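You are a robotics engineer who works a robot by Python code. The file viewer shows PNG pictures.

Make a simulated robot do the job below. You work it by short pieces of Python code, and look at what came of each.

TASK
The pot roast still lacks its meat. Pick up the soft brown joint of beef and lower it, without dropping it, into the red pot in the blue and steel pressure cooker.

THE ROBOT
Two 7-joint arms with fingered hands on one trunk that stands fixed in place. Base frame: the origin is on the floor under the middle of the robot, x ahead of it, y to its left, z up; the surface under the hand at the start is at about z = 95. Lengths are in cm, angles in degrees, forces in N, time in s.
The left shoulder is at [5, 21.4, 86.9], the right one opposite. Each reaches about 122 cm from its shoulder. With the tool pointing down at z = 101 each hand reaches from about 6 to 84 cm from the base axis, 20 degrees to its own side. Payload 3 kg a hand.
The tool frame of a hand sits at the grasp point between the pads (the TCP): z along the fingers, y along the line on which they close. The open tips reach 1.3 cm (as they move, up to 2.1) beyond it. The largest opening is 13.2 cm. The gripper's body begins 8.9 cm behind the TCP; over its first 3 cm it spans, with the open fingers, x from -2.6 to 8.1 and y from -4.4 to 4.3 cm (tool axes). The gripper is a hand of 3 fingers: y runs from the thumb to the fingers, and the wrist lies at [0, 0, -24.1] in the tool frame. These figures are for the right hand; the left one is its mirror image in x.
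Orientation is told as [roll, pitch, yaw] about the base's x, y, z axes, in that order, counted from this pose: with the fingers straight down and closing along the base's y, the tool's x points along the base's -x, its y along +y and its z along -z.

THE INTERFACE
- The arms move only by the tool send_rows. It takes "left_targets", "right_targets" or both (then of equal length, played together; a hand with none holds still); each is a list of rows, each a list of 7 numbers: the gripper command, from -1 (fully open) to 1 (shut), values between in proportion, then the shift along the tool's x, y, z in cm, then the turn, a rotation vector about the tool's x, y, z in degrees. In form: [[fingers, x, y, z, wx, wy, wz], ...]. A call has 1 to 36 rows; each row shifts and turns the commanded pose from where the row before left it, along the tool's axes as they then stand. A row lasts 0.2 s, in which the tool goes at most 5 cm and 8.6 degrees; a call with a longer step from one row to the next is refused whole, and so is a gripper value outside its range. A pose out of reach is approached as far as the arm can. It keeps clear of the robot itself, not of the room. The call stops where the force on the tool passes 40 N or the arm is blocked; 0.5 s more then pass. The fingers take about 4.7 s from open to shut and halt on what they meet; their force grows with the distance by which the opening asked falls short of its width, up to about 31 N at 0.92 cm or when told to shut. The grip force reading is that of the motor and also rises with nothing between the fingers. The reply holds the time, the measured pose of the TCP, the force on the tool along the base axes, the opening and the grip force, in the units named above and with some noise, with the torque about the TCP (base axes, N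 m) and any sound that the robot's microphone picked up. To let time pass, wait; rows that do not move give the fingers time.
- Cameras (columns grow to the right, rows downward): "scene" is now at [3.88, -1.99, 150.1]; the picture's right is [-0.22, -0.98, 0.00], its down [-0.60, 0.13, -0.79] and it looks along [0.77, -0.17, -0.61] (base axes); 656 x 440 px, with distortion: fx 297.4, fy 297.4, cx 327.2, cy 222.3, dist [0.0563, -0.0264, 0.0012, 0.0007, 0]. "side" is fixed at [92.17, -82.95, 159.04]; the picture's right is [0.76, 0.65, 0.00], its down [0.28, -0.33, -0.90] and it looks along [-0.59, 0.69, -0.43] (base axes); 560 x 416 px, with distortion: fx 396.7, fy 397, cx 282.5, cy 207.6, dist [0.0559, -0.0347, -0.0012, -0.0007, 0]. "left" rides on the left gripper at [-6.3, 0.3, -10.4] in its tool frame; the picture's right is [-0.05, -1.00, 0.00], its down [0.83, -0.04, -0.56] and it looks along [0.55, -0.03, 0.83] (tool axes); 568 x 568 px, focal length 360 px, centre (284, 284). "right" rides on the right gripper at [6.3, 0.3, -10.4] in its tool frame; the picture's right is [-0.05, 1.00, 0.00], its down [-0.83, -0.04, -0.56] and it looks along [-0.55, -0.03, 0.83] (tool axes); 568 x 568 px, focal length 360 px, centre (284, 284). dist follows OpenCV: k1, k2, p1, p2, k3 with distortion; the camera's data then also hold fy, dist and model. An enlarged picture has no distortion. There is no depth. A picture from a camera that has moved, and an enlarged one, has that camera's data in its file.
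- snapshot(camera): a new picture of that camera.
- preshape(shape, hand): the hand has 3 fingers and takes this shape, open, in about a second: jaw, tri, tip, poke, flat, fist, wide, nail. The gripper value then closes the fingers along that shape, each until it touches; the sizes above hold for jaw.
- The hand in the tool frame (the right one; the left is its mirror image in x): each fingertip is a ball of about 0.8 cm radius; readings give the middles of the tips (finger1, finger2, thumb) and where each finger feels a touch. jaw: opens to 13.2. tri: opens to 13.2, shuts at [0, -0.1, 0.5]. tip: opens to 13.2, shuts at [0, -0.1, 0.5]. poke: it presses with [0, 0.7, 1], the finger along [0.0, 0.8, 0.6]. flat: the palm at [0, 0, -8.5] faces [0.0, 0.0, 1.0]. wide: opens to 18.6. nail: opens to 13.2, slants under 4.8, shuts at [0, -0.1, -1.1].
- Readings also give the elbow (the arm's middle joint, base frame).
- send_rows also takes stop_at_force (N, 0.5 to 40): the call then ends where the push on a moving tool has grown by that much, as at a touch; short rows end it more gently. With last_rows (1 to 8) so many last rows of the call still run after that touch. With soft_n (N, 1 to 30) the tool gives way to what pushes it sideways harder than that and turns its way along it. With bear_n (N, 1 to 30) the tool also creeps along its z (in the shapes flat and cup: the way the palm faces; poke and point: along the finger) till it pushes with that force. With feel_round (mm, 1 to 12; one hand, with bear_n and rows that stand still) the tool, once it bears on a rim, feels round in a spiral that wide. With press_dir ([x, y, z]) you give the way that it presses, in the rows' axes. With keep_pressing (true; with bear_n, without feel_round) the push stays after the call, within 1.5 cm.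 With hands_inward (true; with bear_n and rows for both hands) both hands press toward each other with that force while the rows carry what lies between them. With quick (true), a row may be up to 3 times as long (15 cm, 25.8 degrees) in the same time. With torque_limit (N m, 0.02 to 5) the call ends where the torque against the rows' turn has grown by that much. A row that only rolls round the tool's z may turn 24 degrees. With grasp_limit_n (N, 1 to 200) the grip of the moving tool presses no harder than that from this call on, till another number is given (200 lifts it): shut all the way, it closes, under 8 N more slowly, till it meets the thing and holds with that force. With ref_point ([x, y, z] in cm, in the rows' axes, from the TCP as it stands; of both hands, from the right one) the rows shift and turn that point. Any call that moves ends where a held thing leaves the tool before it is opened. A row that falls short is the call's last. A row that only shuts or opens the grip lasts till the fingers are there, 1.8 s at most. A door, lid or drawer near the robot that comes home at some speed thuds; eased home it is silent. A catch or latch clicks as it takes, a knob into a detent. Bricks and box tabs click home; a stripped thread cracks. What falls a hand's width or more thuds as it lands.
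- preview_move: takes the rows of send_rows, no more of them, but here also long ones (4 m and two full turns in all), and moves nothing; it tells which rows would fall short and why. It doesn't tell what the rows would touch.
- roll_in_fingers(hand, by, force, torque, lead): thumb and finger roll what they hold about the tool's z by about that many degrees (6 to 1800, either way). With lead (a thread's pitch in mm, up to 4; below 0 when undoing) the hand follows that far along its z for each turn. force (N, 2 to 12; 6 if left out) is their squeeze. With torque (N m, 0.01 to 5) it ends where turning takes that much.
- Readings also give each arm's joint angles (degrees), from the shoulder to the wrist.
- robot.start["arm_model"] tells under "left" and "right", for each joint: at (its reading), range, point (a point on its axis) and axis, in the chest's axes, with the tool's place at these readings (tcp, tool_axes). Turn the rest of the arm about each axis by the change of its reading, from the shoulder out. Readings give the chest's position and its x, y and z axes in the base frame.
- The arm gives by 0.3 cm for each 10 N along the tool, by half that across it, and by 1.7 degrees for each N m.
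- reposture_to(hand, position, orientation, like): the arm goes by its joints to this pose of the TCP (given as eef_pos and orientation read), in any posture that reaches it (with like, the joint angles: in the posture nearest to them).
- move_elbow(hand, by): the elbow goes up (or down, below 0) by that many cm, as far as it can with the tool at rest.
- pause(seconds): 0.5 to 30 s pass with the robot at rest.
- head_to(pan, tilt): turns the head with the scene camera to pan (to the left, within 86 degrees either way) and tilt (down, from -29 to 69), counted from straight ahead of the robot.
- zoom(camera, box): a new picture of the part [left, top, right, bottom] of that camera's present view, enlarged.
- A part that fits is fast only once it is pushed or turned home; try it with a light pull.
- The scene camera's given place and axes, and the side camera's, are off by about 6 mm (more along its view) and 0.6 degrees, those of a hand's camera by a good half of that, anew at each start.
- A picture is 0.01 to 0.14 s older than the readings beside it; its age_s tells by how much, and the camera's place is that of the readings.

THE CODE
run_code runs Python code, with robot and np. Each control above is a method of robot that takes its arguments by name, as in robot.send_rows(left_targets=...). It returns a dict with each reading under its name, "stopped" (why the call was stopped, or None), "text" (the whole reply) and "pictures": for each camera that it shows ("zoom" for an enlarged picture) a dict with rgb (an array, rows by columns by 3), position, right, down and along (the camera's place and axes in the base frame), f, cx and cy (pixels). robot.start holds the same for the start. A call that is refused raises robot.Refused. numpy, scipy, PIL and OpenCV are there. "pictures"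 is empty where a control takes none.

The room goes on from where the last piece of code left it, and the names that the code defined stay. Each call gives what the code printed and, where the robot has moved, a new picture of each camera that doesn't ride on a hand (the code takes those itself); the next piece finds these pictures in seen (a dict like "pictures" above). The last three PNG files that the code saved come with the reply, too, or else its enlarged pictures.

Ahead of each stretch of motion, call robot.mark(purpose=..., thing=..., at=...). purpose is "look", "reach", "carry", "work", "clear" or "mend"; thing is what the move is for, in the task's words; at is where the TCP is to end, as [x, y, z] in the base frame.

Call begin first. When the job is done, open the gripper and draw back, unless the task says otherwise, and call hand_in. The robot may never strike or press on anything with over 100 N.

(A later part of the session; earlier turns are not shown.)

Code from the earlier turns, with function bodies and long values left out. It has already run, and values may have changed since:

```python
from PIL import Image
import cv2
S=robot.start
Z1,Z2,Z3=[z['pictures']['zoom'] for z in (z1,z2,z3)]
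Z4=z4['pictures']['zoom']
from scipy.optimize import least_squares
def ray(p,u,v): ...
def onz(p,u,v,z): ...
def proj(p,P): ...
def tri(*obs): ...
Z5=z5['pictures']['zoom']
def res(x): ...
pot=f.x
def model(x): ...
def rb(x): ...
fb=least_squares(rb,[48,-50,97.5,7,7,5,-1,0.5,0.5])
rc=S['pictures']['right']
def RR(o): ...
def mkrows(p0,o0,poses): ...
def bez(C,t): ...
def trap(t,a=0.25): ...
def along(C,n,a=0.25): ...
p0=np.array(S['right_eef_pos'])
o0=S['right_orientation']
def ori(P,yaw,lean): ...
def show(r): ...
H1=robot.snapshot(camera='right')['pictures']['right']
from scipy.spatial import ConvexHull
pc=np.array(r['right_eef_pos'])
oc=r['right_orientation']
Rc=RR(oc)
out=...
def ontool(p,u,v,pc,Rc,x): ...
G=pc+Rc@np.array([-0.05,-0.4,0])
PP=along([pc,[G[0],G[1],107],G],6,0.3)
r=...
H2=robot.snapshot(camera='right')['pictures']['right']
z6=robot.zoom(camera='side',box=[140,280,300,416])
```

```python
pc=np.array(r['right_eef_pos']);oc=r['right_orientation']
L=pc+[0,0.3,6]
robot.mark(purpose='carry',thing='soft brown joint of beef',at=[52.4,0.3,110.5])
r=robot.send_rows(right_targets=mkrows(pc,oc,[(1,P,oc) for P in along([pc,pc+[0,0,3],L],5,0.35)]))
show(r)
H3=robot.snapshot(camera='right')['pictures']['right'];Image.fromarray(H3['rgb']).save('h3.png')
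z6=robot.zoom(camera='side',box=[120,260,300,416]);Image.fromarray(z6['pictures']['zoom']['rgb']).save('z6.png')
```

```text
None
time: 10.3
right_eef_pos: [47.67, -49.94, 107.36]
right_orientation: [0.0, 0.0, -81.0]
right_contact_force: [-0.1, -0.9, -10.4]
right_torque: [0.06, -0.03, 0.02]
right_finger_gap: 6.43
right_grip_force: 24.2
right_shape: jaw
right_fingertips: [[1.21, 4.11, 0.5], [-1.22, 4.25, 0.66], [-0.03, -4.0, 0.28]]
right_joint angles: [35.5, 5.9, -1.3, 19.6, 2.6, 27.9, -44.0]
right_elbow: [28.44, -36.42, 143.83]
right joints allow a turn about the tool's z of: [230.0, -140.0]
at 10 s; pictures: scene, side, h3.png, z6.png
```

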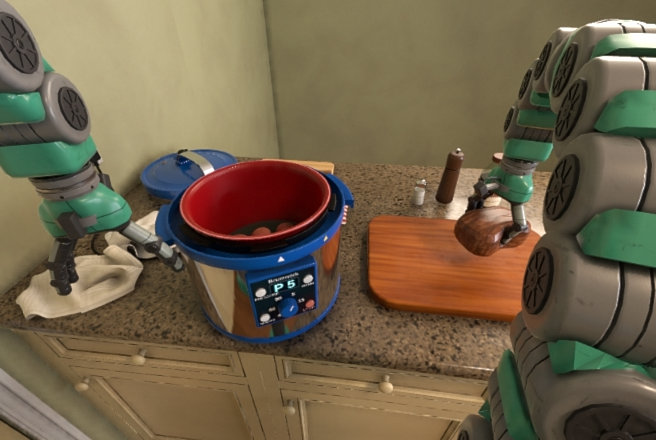

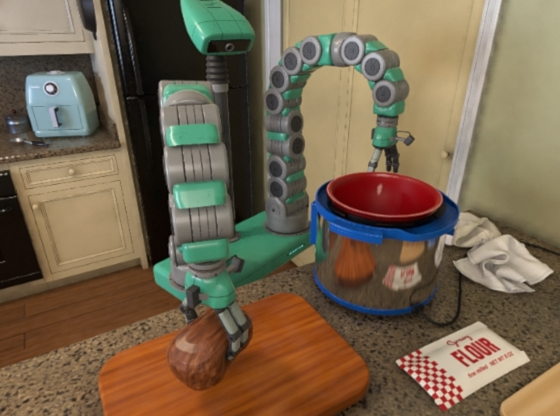

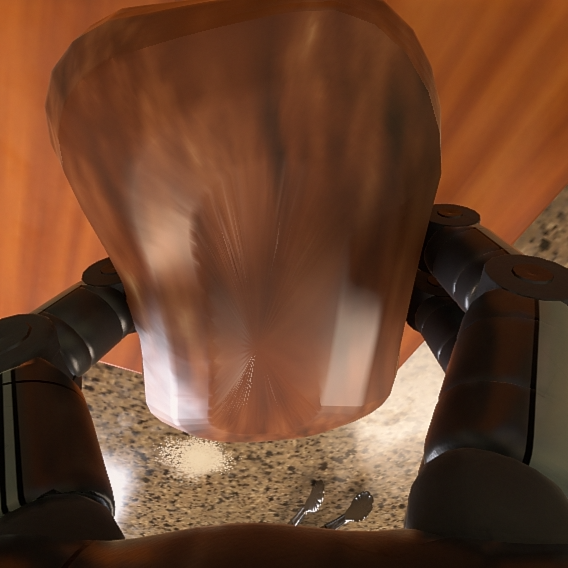

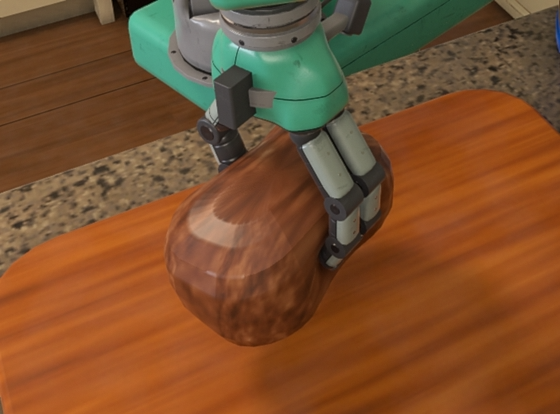

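```python
lc=S['pictures']['left']
ringR=[(345,270),(348,230),(365,190),(395,148),(440,108),(490,79),(540,62)]
ringL=[(373,10),(375,60),(386,110),(405,150)]
ringD=np.array([(210,570),(240,630),(320,700),(420,745),(560,765),(680,752),(790,690)])/2
ringS=[(232,372),(280,404),(350,416),(420,398),(470,360),(494,315)]
def rr(x,sets): return [np.hypot(*(onz(p,u,v,x[2])[:2]-x[:2]))-x[3] for p,pts in sets for u,v in pts]
g=least_squares(rr,[52,0,96,16],args=([(rc,ringR),(lc,ringL),(Z4,ringD),(Z3,ringS)],));print(g.x,np.round(g.fun,1))
g=least_squares(lambda x:rr([x[0],x[1],96,x[2]],[(rc,ringR),(lc,ringL)]),[52,0,16]);print(g.x,np.round(g.fun,1))
for u,v in [(700,680),(885,645),(535,735)]: print('potato',onz(Z5,u/2,v/2,106.5))
s=robot.snapshot(camera='right');print(s['text']);H4=s['pictures']['right']
Image.fromarray(np.hstack([H3['rgb'],H4['rgb']])).save('h4.png')
z7=robot.zoom(camera='scene',box=[435,180,555,280]);Z7=z7['pictures']['zoom']
im=Z7['rgb'].copy();q=proj(Z7,model(fb.x)+np.array(r['right_eef_pos'])-pc);cv2.polylines(im,[q[ConvexHull(q).vertices].astype(np.int32)],True,(0,255,0),1);Image.fromarray(im).save('z7.png')
p1=np.array(r['right_eef_pos']);o1=r['right_orientation']
T=np.array([52.3,0.3,129.0]);n=24
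PP=along([p1,[47.7,-49,130],[50,-30,132],[52,-8,131.5],T],n,0.2)
sm=lambda t:(lambda t:t*t*(3-2*t))(np.clip(t,0,1))
poses=[(1,P,ori(P,-81,12*sm((i+1)/13))) for i,P in enumerate(PP)]
M=(model(fb.x)-np.array([48.03,-50.36,101.1]))@RR([0,0,-81]);M=M*[1.05,1,1.1]+[0,0,0.6]
for g_,P,O in poses:
    W=P+M@RR(O).T;d=np.hypot(*(W[:,:2]-pot[:2]).T)
    print(np.round(P,1),np.round(O),'lowest',round(W[:,2].min(),1),'nearest',round(d.min(),1))
rows2=mkrows(p1,o1,poses);print(robot.preview_move(right_targets=rows2)['text'])
```

```text
[5.27931443e+01 7.44977682e-02 9.78981158e+01 1.63076938e+01] [ 0.1  0.5  0.5  0.5  0.4  0.2 -0.1 -0.   0.1  0.1  0.1 -0.8 -0.7 -0.2
  0.2  0.1  0.  -0.2 -0.2 -0.2  0.1  0.1 -0.1 -0.5]
[5.29451322e+01 3.94719732e-02 1.61493528e+01] [-0.1  0.1  0.1  0.  -0.  -0.1 -0.2 -0.2 -0.1  0.1  0.3]
potato [ 58.10699109   1.20874844 106.5       ]
potato [ 58.55073873  -4.25852323 106.5       ]
potato [ 56.65956348   5.91033045 106.5       ]
taken
[ 47.7 -49.9 107.7] [  0.  -0. -81.] lowest 102.6 nearest 42.5
[ 47.7 -49.9 108.7] [  1.  -1. -81.] lowest 103.6 nearest 42.4
[ 47.7 -49.7 110.4] [  1.  -1. -81.] lowest 105.3 nearest 42.2
[ 47.7 -49.2 112.8] [  2.  -2. -81.] lowest 107.6 nearest 41.8
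[ 47.8 -48.4 115.7] [  3.  -3. -81.] lowest 110.4 nearest 40.9
[ 48.  -47.  118.7] [  4.  -3. -81.] lowest 113.3 nearest 39.5
[ 48.2 -45.1 121.4] [  5.  -4. -81.] lowest 115.9 nearest 37.6
[ 48.4 -42.7 123.7] [  7.  -5. -81.] lowest 118.2 nearest 35.3
[ 48.7 -40.1 125.6] [  8.  -5. -81.] lowest 120.0 nearest 32.6
[ 49.  -37.2 127.1] [  9.  -5. -81.] lowest 121.4 nearest 29.7
[ 49.4 -34.1 128.3] [ 10.  -5. -81.] lowest 122.6 nearest 26.6
[ 49.7 -30.9 129.2] [ 11.  -4. -81.] lowest 123.5 nearest 23.4
[ 50.  -27.7 129.8] [ 11.  -3. -81.] lowest 124.1 nearest 20.2
[ 50.3 -24.5 130.3] [ 12.  -3. -81.] lowest 124.6 nearest 16.9
[ 50.6 -21.2 130.5] [ 12.  -2. -81.] lowest 125.0 nearest 13.6
[ 50.9 -17.9 130.7] [ 12.  -1. -81.] lowest 125.1 nearest 10.3
[ 51.2 -14.7 130.7] [ 12.  -0. -81.] lowest 125.2 nearest 7.0
[ 51.5 -11.4 130.6] [ 12.   1. -81.] lowest 125.1 nearest 3.7
[ 51.8  -8.1 130.4] [ 12.   1. -81.] lowest 124.8 nearest 0.4
[ 52.   -5.1 130.1] [ 12.   2. -81.] lowest 124.5 nearest 0.1
[ 52.2  -2.7 129.7] [ 12.   3. -81.] lowest 124.1 nearest 0.2
[ 52.2  -1.  129.4] [ 12.   3. -81.] lowest 123.7 nearest 0.3
[ 52.3  -0.  129.1] [ 12.   3. -81.] lowest 123.4 nearest 0.6
[ 52.3   0.3 129. ] [ 12.   3. -81.] lowest 123.3 nearest 0.7
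every row is in reach
right fingertips at the last pose, as now bent (base frame): [[56.2, 2.1, 129.2], [56.8, -0.2, 129.0], [48.5, -0.3, 127.6]]
at 10 s; pictures: scene, side, h4.png, z7.png
```

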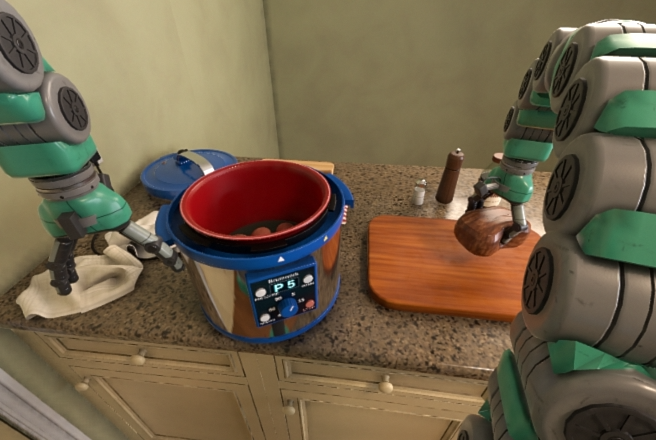

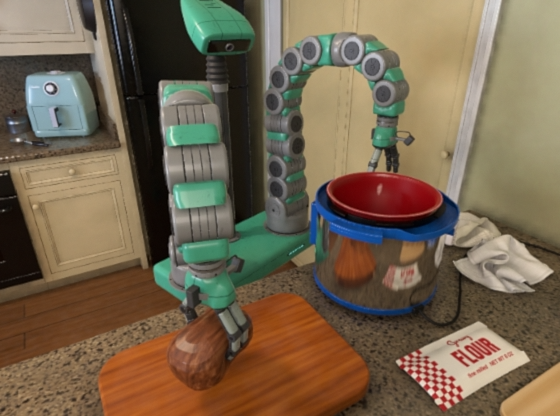

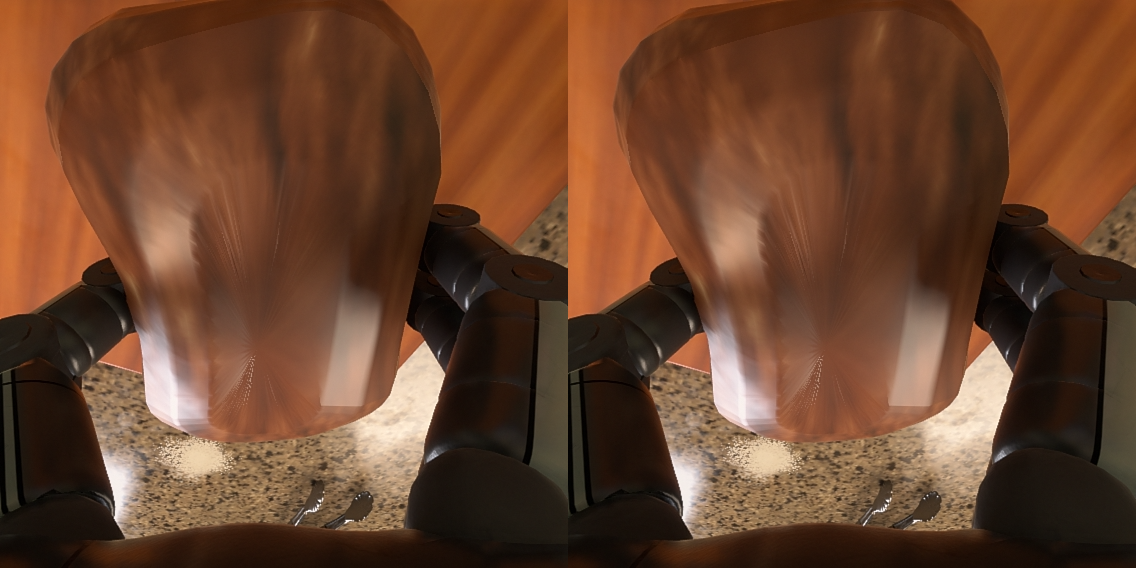

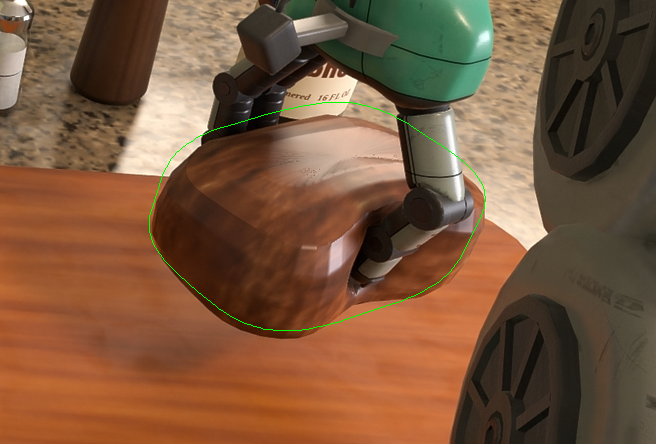

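```python
T=np.array([52.7,0.2,129.0])
PP=along([p1,[47.7,-49,130],[50,-30,132],[52.3,-8,131.5],T],n,0.2)
poses=[(1,P,ori(P,-81,12*sm((i+1)/13))) for i,P in enumerate(PP)]
robot.mark(purpose='carry',thing='soft brown joint of beef',at=[52.8,0.2,110.5])
r=robot.send_rows(right_targets=mkrows(p1,o1,poses));show(r)
H5=robot.snapshot(camera='right')['pictures']['right']
t=np.linspace(0,2*np.pi,200)
def circ(c,z,rad): return np.c_[c[0]+rad*np.cos(t),c[1]+rad*np.sin(t),z+0*t]
im=H5['rgb'].copy()
for C,col in ((circ([52.6,0.2],120.9,13.1),(0,255,0)),(circ([52.6,0.2],105.7,11.3),(0,255,255))):
    ok=(C-H5['position'])@H5['along']>1
    for q in proj(H5,C[ok]): cv2.circle(im,(int(q[0]),int(q[1])),1,col,-1)
Image.fromarray(im).resize((1136,1136),Image.LANCZOS).save('h5.png')
Z8=robot.zoom(camera='side',box=[300,100,470,250])['pictures']['zoom'];Image.fromarray(Z8['rgb']).save('z8.png')
Z9=robot.zoom(camera='scene',box=[160,100,350,260])['pictures']['zoom'];Image.fromarray(Z9['rgb']).save('z9.png')
```

```text
None
time: 15.4
right_eef_pos: [52.75, 0.3, 128.65]
right_orientation: [11.6, 2.7, -80.9]
right_contact_force: [0.5, -0.1, -11.3]
right_torque: [0.07, -0.02, 0.02]
right_finger_gap: 6.25
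right_grip_force: 24.4
right_shape: jaw
right_fingertips: [[1.14, 3.98, 0.51], [-1.18, 4.09, 0.54], [0.03, -3.89, 0.38]]
right_joint angles: [9.7, 4.5, -13.4, 8.2, 34.1, 38.4, 10.2]
right_elbow: [24.91, -9.63, 148.92]
right joints allow a turn about the tool's z of: [160.0, -180.0]
at 15 s; pictures: scene, side, h5.png, z8.png, z9.png
```

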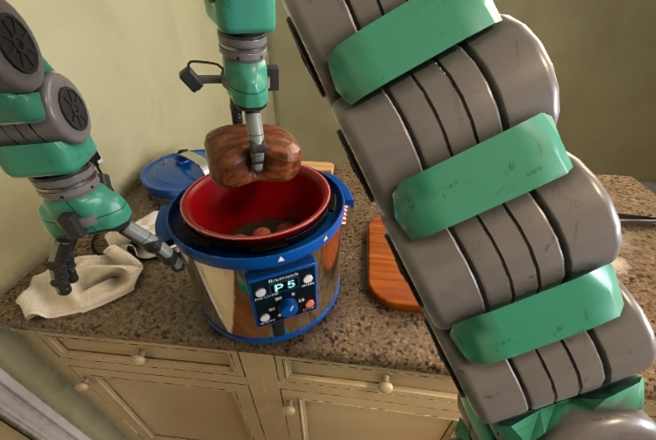

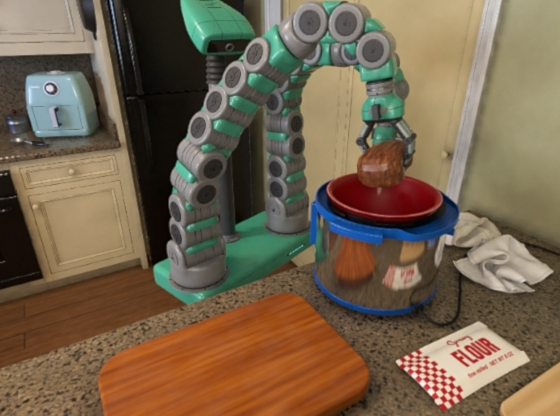

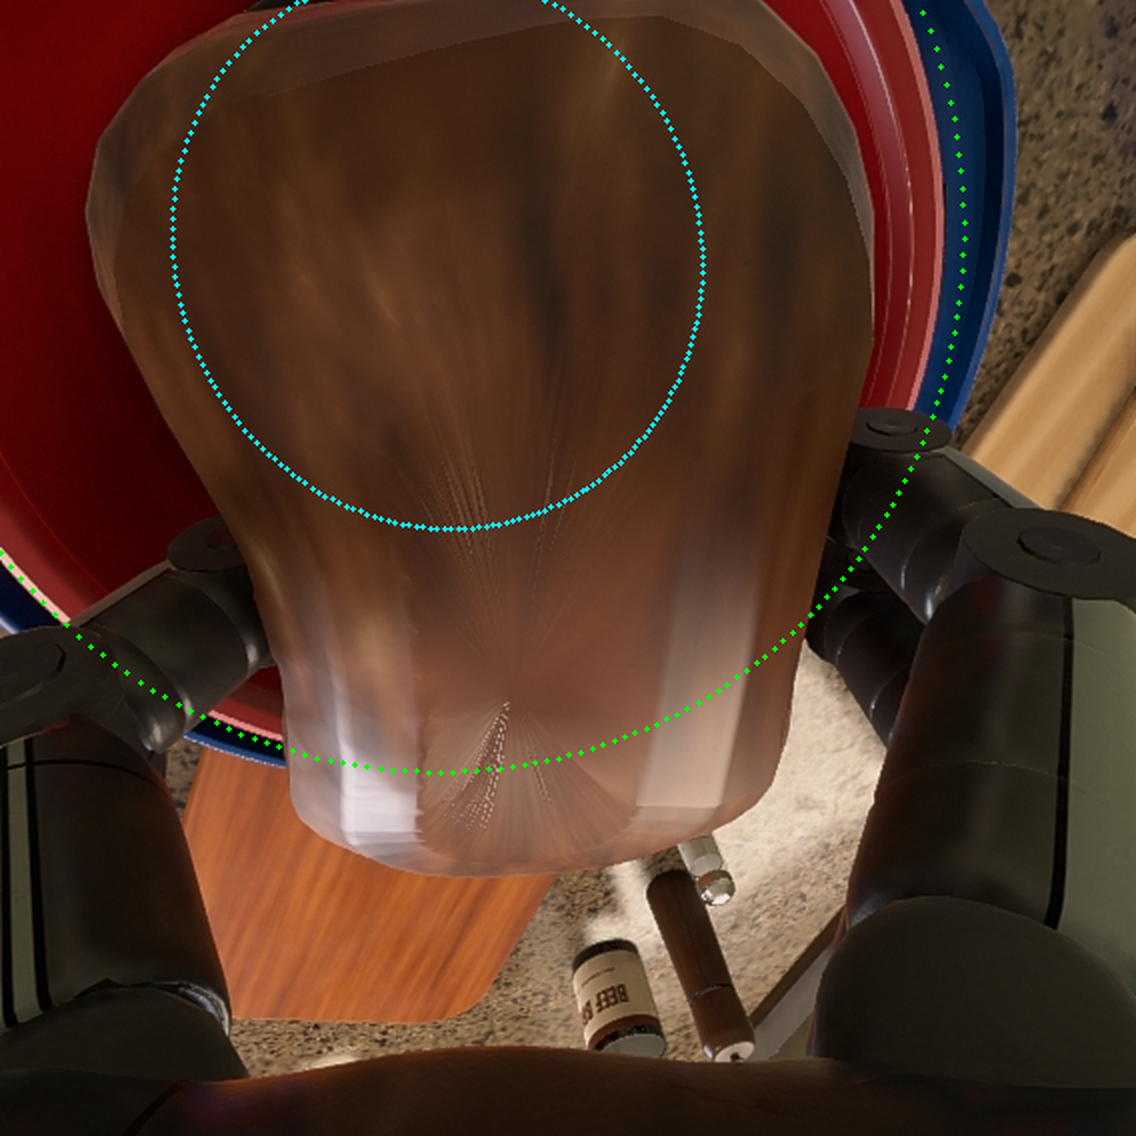

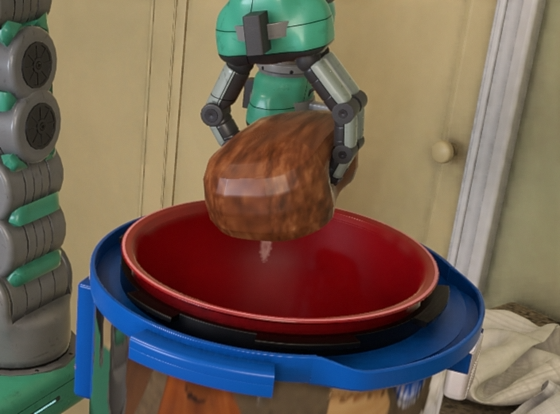

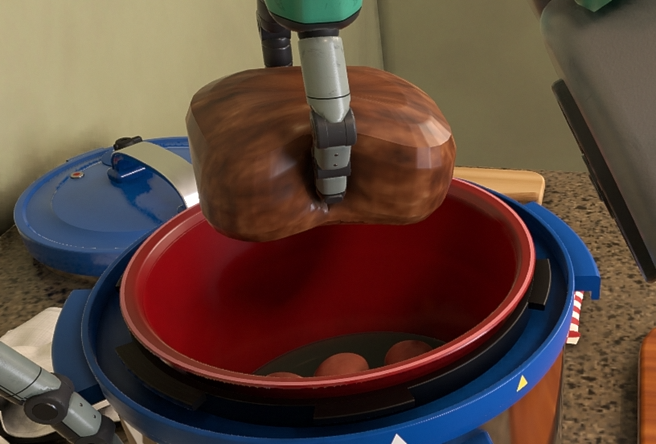

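```python
p2=T.copy();o2=poses[-1][2]
A=np.array([52.5,0.2,116.5])
PP=along([p2,A],10,0.3)
poses3=[(1,P,ori(P,-81,12*np.clip((P[2]-116.5)/12.5,0,1))) for P in PP]
rows3=mkrows(p2,o2,poses3)
rows4=[[1,0,0,0.45,0,0,0]]*22
pv=robot.preview_move(right_targets=rows3+rows4)['text'];print(pv)
if pv.startswith('every row'):
    robot.mark(purpose='carry',thing='soft brown joint of beef',at=[52.5,0.2,111])
    r=robot.send_rows(right_targets=rows3);show(r)
    if r['stopped'] is None and r['right_contact_force'][2]<-8.5:
        r=robot.send_rows(right_targets=rows4,stop_at_force=7);show(r)
H6=robot.snapshot(camera='right')['pictures']['right'];Image.fromarray(H6['rgb']).save('h6.png')
Z8=robot.zoom(camera='side',box=[300,100,470,250])['pictures']['zoom'];Image.fromarray(Z8['rgb']).save('z8.png')
Z9=robot.zoom(camera='scene',box=[160,120,350,260])['pictures']['zoom'];Image.fromarray(Z9['rgb']).save('z9.png')
```

```text
every row is in reach
right fingertips at the last pose, as now bent (base frame): [[56.3, 2.0, 105.8], [56.8, -0.4, 105.7], [48.7, -0.5, 105.9]]
None
time: 17.8
right_eef_pos: [52.39, 0.18, 116.25]
right_orientation: [0.1, 0.1, -81.1]
right_contact_force: [0.8, -0.1, -9.7]
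right_torque: [0.04, -0.05, -0.01]
right_finger_gap: 6.24
right_grip_force: 23.7
right_shape: jaw
right_fingertips: [[1.14, 3.98, 0.51], [-1.18, 4.09, 0.54], [0.03, -3.89, 0.38]]
right_joint angles: [11.3, 4.7, -18.9, 12.0, 38.9, 36.4, 5.3]
right_elbow: [28.2, -5.73, 144.02]
right joints allow a turn about the tool's z of: [170.0, -180.0]
None
time: 22.6
right_eef_pos: [52.53, 0.22, 106.45]
right_orientation: [0.3, 0.0, -80.9]
right_contact_force: [-1.1, -0.8, -4.2]
right_torque: [0.09, -0.06, 0.04]
right_finger_gap: 6.19
right_grip_force: 24.0
right_shape: jaw
right_fingertips: [[1.14, 3.98, 0.51], [-1.18, 4.09, 0.54], [0.01, -3.83, 0.35]]
right_joint angles: [5.0, 4.2, -21.3, 17.6, 41.3, 30.6, -1.0]
right_elbow: [28.12, -3.32, 140.44]
right joints allow a turn about the tool's z of: [180.0, -190.0]
at 23 s; pictures: scene, side, h6.png, z8.png, z9.png
```

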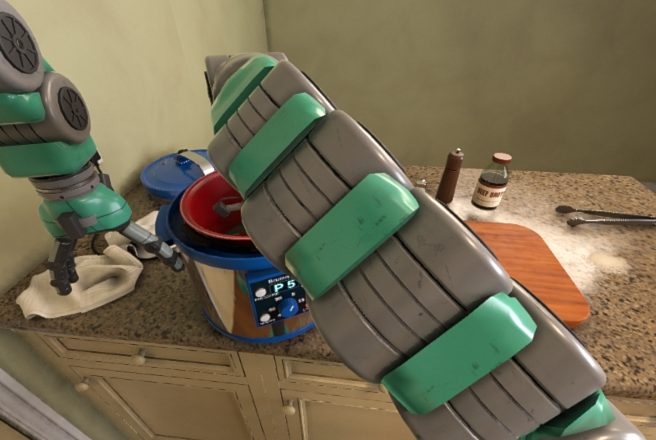

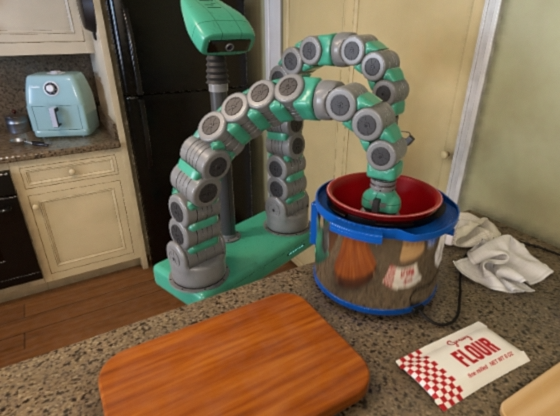

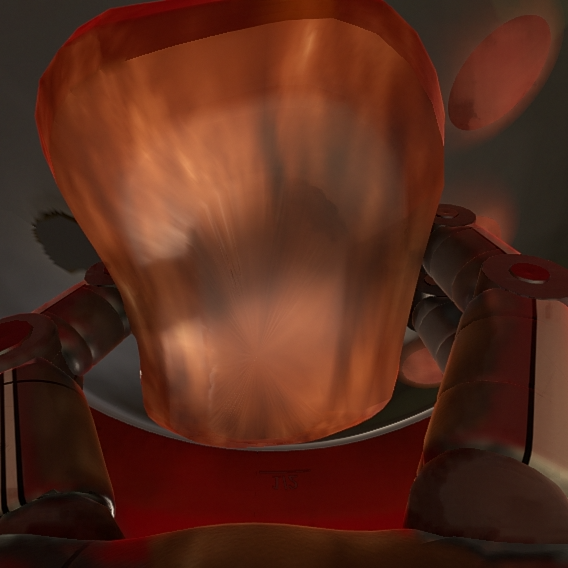

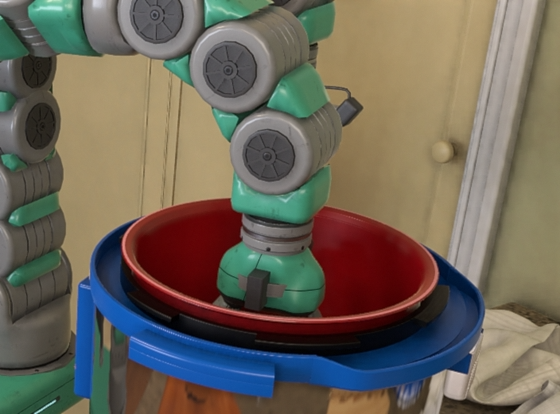

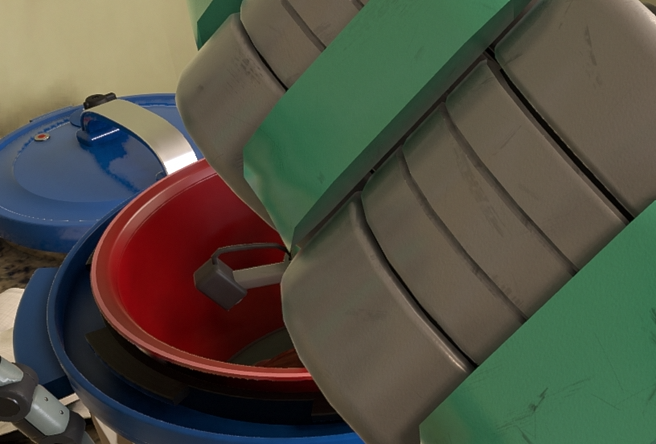

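```python
robot.mark(purpose='carry',thing='soft brown joint of beef',at=[52.5,0.2,105.5])
r=robot.send_rows(right_targets=[[1,0,0,0.22,0,0,0]]*12,stop_at_force=4);show(r)
H7=robot.snapshot(camera='right')['pictures']['right'];Image.fromarray(np.hstack([H6['rgb'],H7['rgb']])).save('h7.png')
```

```text
stopped in row 6 (right hand): the force on the tool changed by as much as was asked; the commanded pose now lies on the row's line, as far along as the tool got
time: 24.2
right_eef_pos: [52.56, 0.17, 105.86]
right_orientation: [0.1, -0.2, -81.0]
right_contact_force: [0.1, 0.7, -4.4]
right_torque: [0.0, 0.01, -0.03]
right_finger_gap: 6.12
right_grip_force: 24.3
right_shape: jaw
right_fingertips: [[1.14, 3.98, 0.51], [-1.18, 4.09, 0.54], [0.01, -3.83, 0.35]]
right_joint angles: [4.6, 4.3, -21.4, 17.9, 41.4, 30.3, -1.1]
right_elbow: [28.08, -3.24, 139.88]
right joints allow a turn about the tool's z of: [180.0, -190.0]
stopped in row 6 (right hand): the force on the tool changed by as much as was asked; the commanded pose now lies on the row's line, as far along as the tool got
at 24 s; pictures: scene, side, h7.png
```

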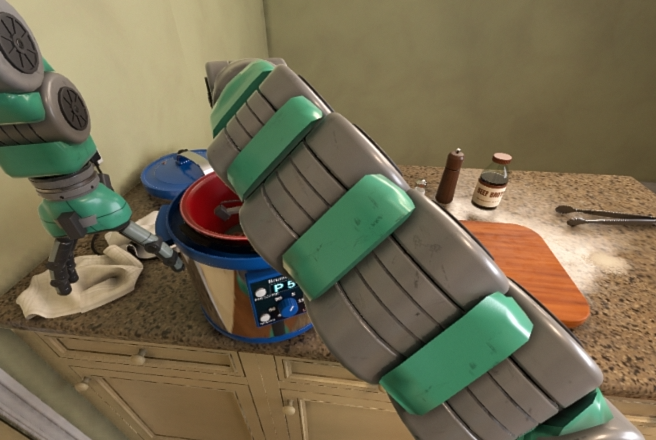

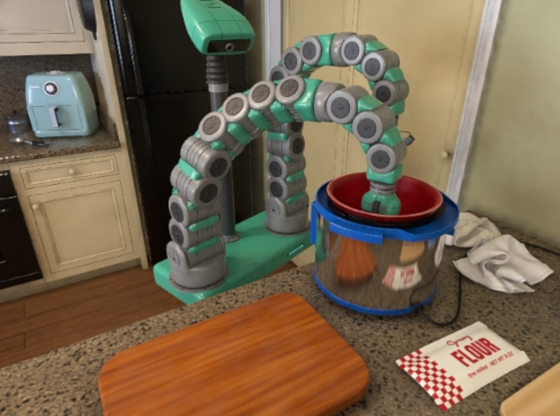

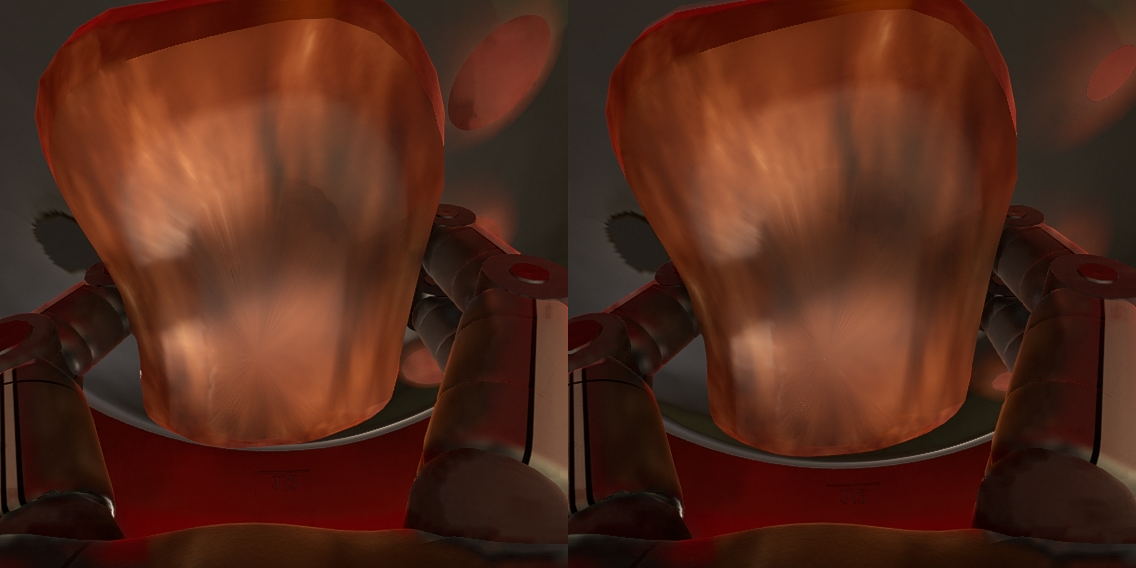

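```python
robot.mark(purpose='clear',thing='soft brown joint of beef',at=[52.5,0.2,105.5])
gs=np.linspace(0.1,-0.85,12)
rows=[[float(g),0,0,0.2 if i<2 else 0,0,0,0] for i,g in enumerate(gs)]
rows=rows[:2]+[[-0.85,0,0,0,0,0,0]]*2
r=robot.send_rows(right_targets=rows);show(r)
H8=robot.snapshot(camera='right')['pictures']['right'];Image.fromarray(np.hstack([H7['rgb'],H8['rgb']])).save('h8.png')
```

```text
None
time: 26.5
right_eef_pos: [52.47, 0.15, 105.44]
right_orientation: [0.2, -0.2, -81.1]
right_contact_force: [-4.2, -0.6, 2.0]
right_mean force: [-4.42, -0.71, 1.91]
right_torque: [-0.02, -0.1, -0.03]
right_finger_gap: 12.09
right_grip_force: 0.0
right_shape: jaw
right_fingertips: [[1.22, 6.94, 0.5], [-1.17, 6.68, 0.62], [0.05, -7.03, 0.44]]
right_touch: [-, [-0.71, 7.38, 0.54], -]
right_joint angles: [4.1, 4.2, -21.5, 18.2, 41.6, 30.0, -1.4]
right_elbow: [27.98, -3.0, 139.71]
right joints allow a turn about the tool's z of: [180.0, -190.0]
at 27 s; pictures: scene, side, h8.png
```

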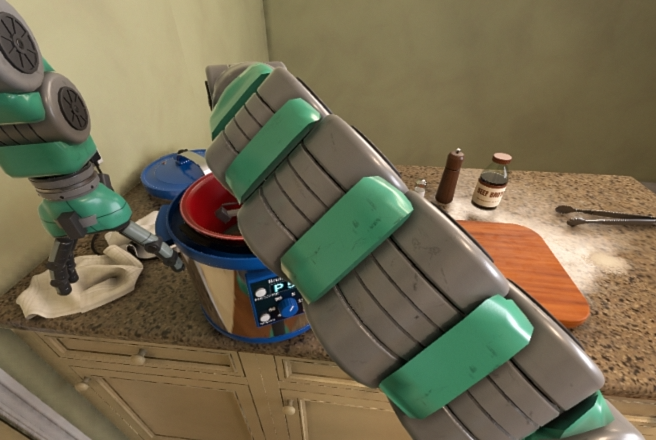

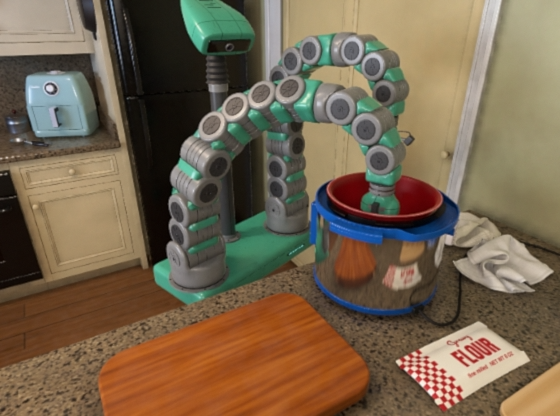

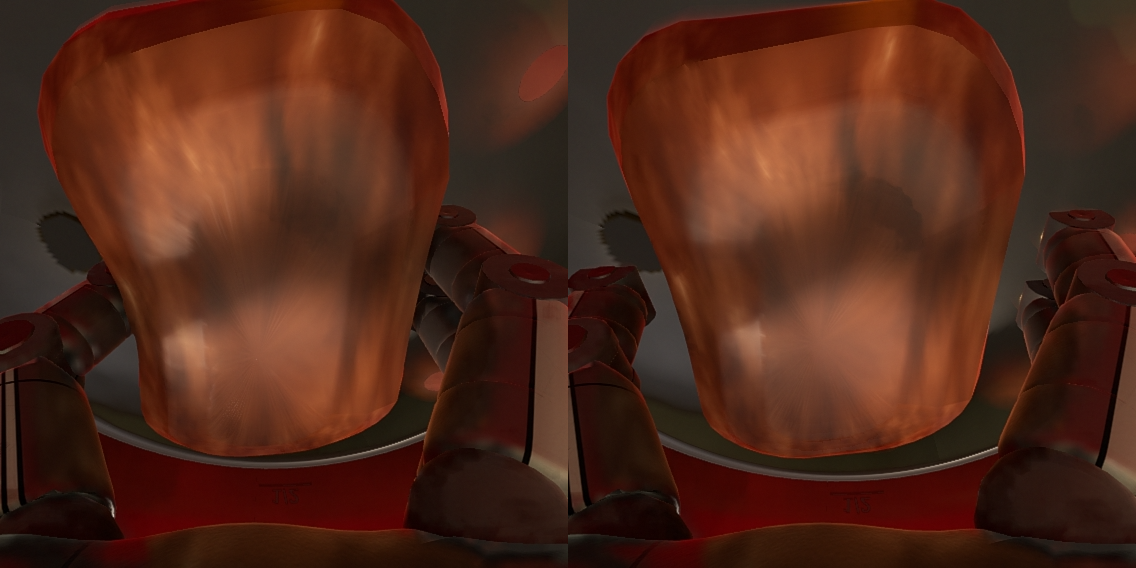

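```python
p5=np.array(r['right_eef_pos']);o5=r['right_orientation']
E=np.array([48.5,-30,127.5])
pts=[p5+(np.array([52.2,0.1,108])-p5)*s for s in np.linspace(0,1,20)]+[np.array([52.2,0.1,z]) for z in np.linspace(108.1,120,80)]+[bez([[52.2,0.1,120],[52.2,0.1,128.5],[52,-2,128.5],[51,-10,128.5]],s) for s in np.linspace(0.01,1,100)]+[bez([[51,-10,128.5],[50,-18,128.5],E],s) for s in np.linspace(0.01,1,100)]
pts=np.array(pts);sl=np.r_[0,np.cumsum(np.linalg.norm(np.diff(pts,axis=0),axis=1))];n=22
PP=[np.array([np.interp(trap(i/n,0.25)*sl[-1],sl,pts[:,k]) for k in range(3)]) for i in range(1,n+1)]
poses5=[(-0.85 if P[2]<112 else -1,P,ori(P,-81,12*np.clip((P[2]-115)/12,0,1))) for P in PP]
for g_,P,O in poses5:
    W=P+np.array([[1.2,7.4,.5],[-1.2,7.4,.5],[0,-7.5,.4]])@RR(O).T
    d=np.hypot(W[:,0]-52.3,W[:,1]-0.25)
    print(np.round(P,1),np.round(np.hypot(np.maximum(np.maximum(11.3-d,d-13.2),0),np.maximum(W[:,2]-120.9,0)).min()-0.8,1))
rows5=mkrows(p5,o5,poses5);pv=robot.preview_move(right_targets=rows5)['text'];print(pv)
if pv.startswith('every row'):
    robot.mark(purpose='clear',thing='soft brown joint of beef',at=[float(v) for v in E])
    r=robot.send_rows(right_targets=rows5);show(r)
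Z8=robot.zoom(camera='side',box=[300,160,470,325])['pictures']['zoom'];Image.fromarray(np.hstack([Z4['rgb'],Z8['rgb']])).save('z8.png')
Z9=robot.zoom(camera='scene',box=[145,135,365,355])['pictures']['zoom'];Image.fromarray(np.hstack([Z3['rgb'],Z9['rgb']])).save('z9.png')
```

```text
[5.240e+01 1.000e-01 1.057e+02] 2.9
[5.240e+01 1.000e-01 1.066e+02] 2.9
[5.22e+01 1.00e-01 1.08e+02] 2.9
[5.220e+01 1.000e-01 1.099e+02] 2.9
[5.220e+01 1.000e-01 1.125e+02] 2.9
[5.220e+01 1.000e-01 1.155e+02] 2.9
[5.220e+01 1.000e-01 1.186e+02] 2.9
[5.220e+01 1.000e-01 1.217e+02] 3.0
[ 52.2  -0.3 124.7] 3.5
[ 52.   -1.8 127.3] 4.7
[ 51.7  -4.7 128.3] 4.9
[ 51.3  -7.8 128.5] 4.9
[ 50.9 -10.8 128.5] 5.1
[ 50.5 -13.9 128.4] 6.4
[ 50.1 -17.  128.3] 8.0
[ 49.7 -20.  128.2] 9.1
[ 49.4 -23.  128. ] 10.7
[ 49.1 -25.5 127.8] 12.4
[ 48.8 -27.5 127.7] 13.8
[ 48.6 -28.9 127.6] 14.9
[ 48.5 -29.7 127.5] 15.6
[ 48.5 -30.  127.5] 15.9
every row is in reach
right fingertips at the last pose, as now bent (base frame): [[55.3, -27.7, 128.1], [55.5, -30.1, 128.2], [42.0, -31.2, 125.7]]
None
time: 31.5
right_eef_pos: [48.74, -30.06, 127.33]
right_orientation: [11.1, -4.1, -81.1]
right_contact_force: [-0.6, -0.2, 0.5]
right_torque: [0.0, -0.03, -0.03]
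right_finger_gap: 13.18
right_grip_force: 0.0
right_shape: jaw
right_fingertips: [[1.16, 7.4, 0.44], [-1.21, 7.37, 0.45], [0.03, -7.61, 0.41]]
right_joint angles: [25.3, 0.6, -6.1, 15.4, 15.2, 34.7, -27.5]
right_elbow: [19.52, -20.96, 151.47]
right joints allow a turn about the tool's z of: [210.0, -160.0]
at 32 s; pictures: scene, side, z8.png, z9.png
```

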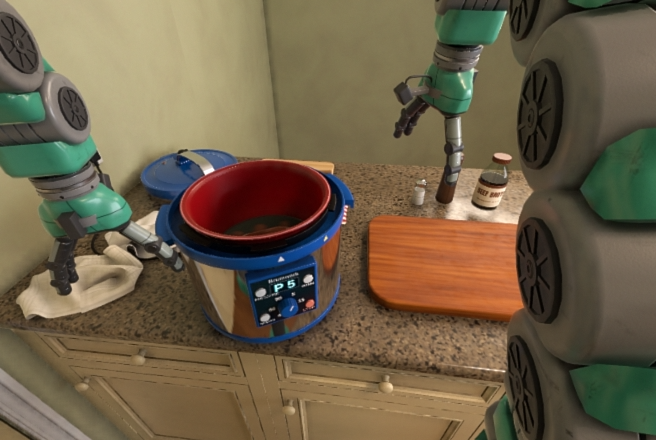

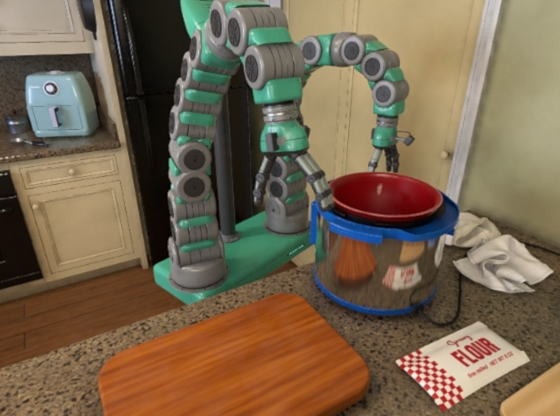

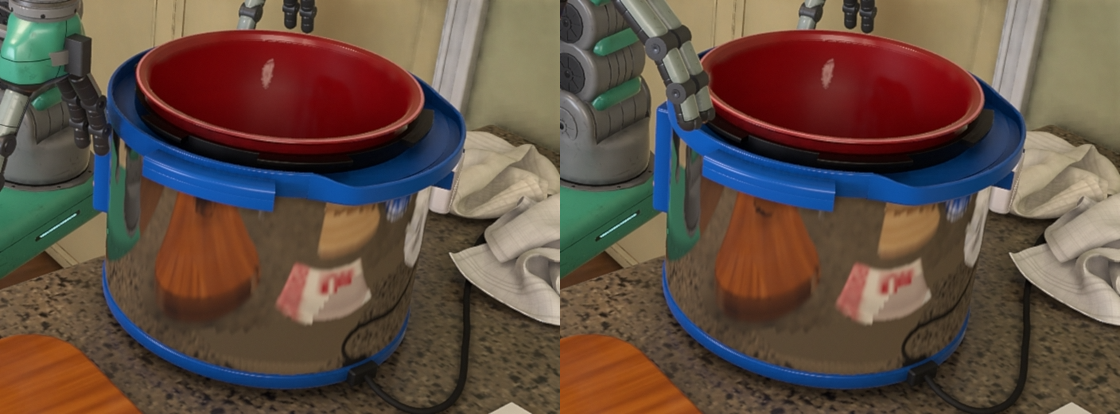

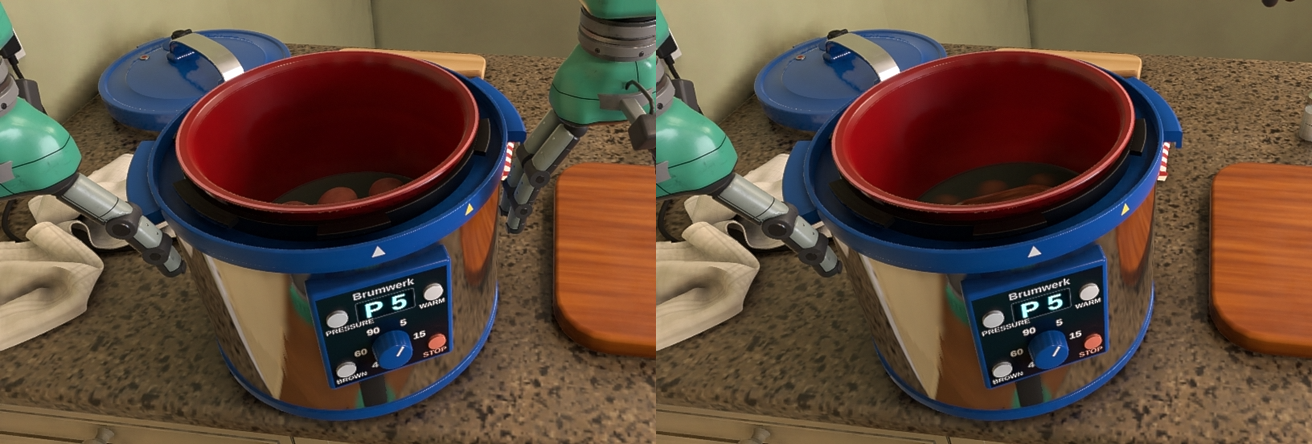

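Request:
hand_in()

```text
Handed in.
```

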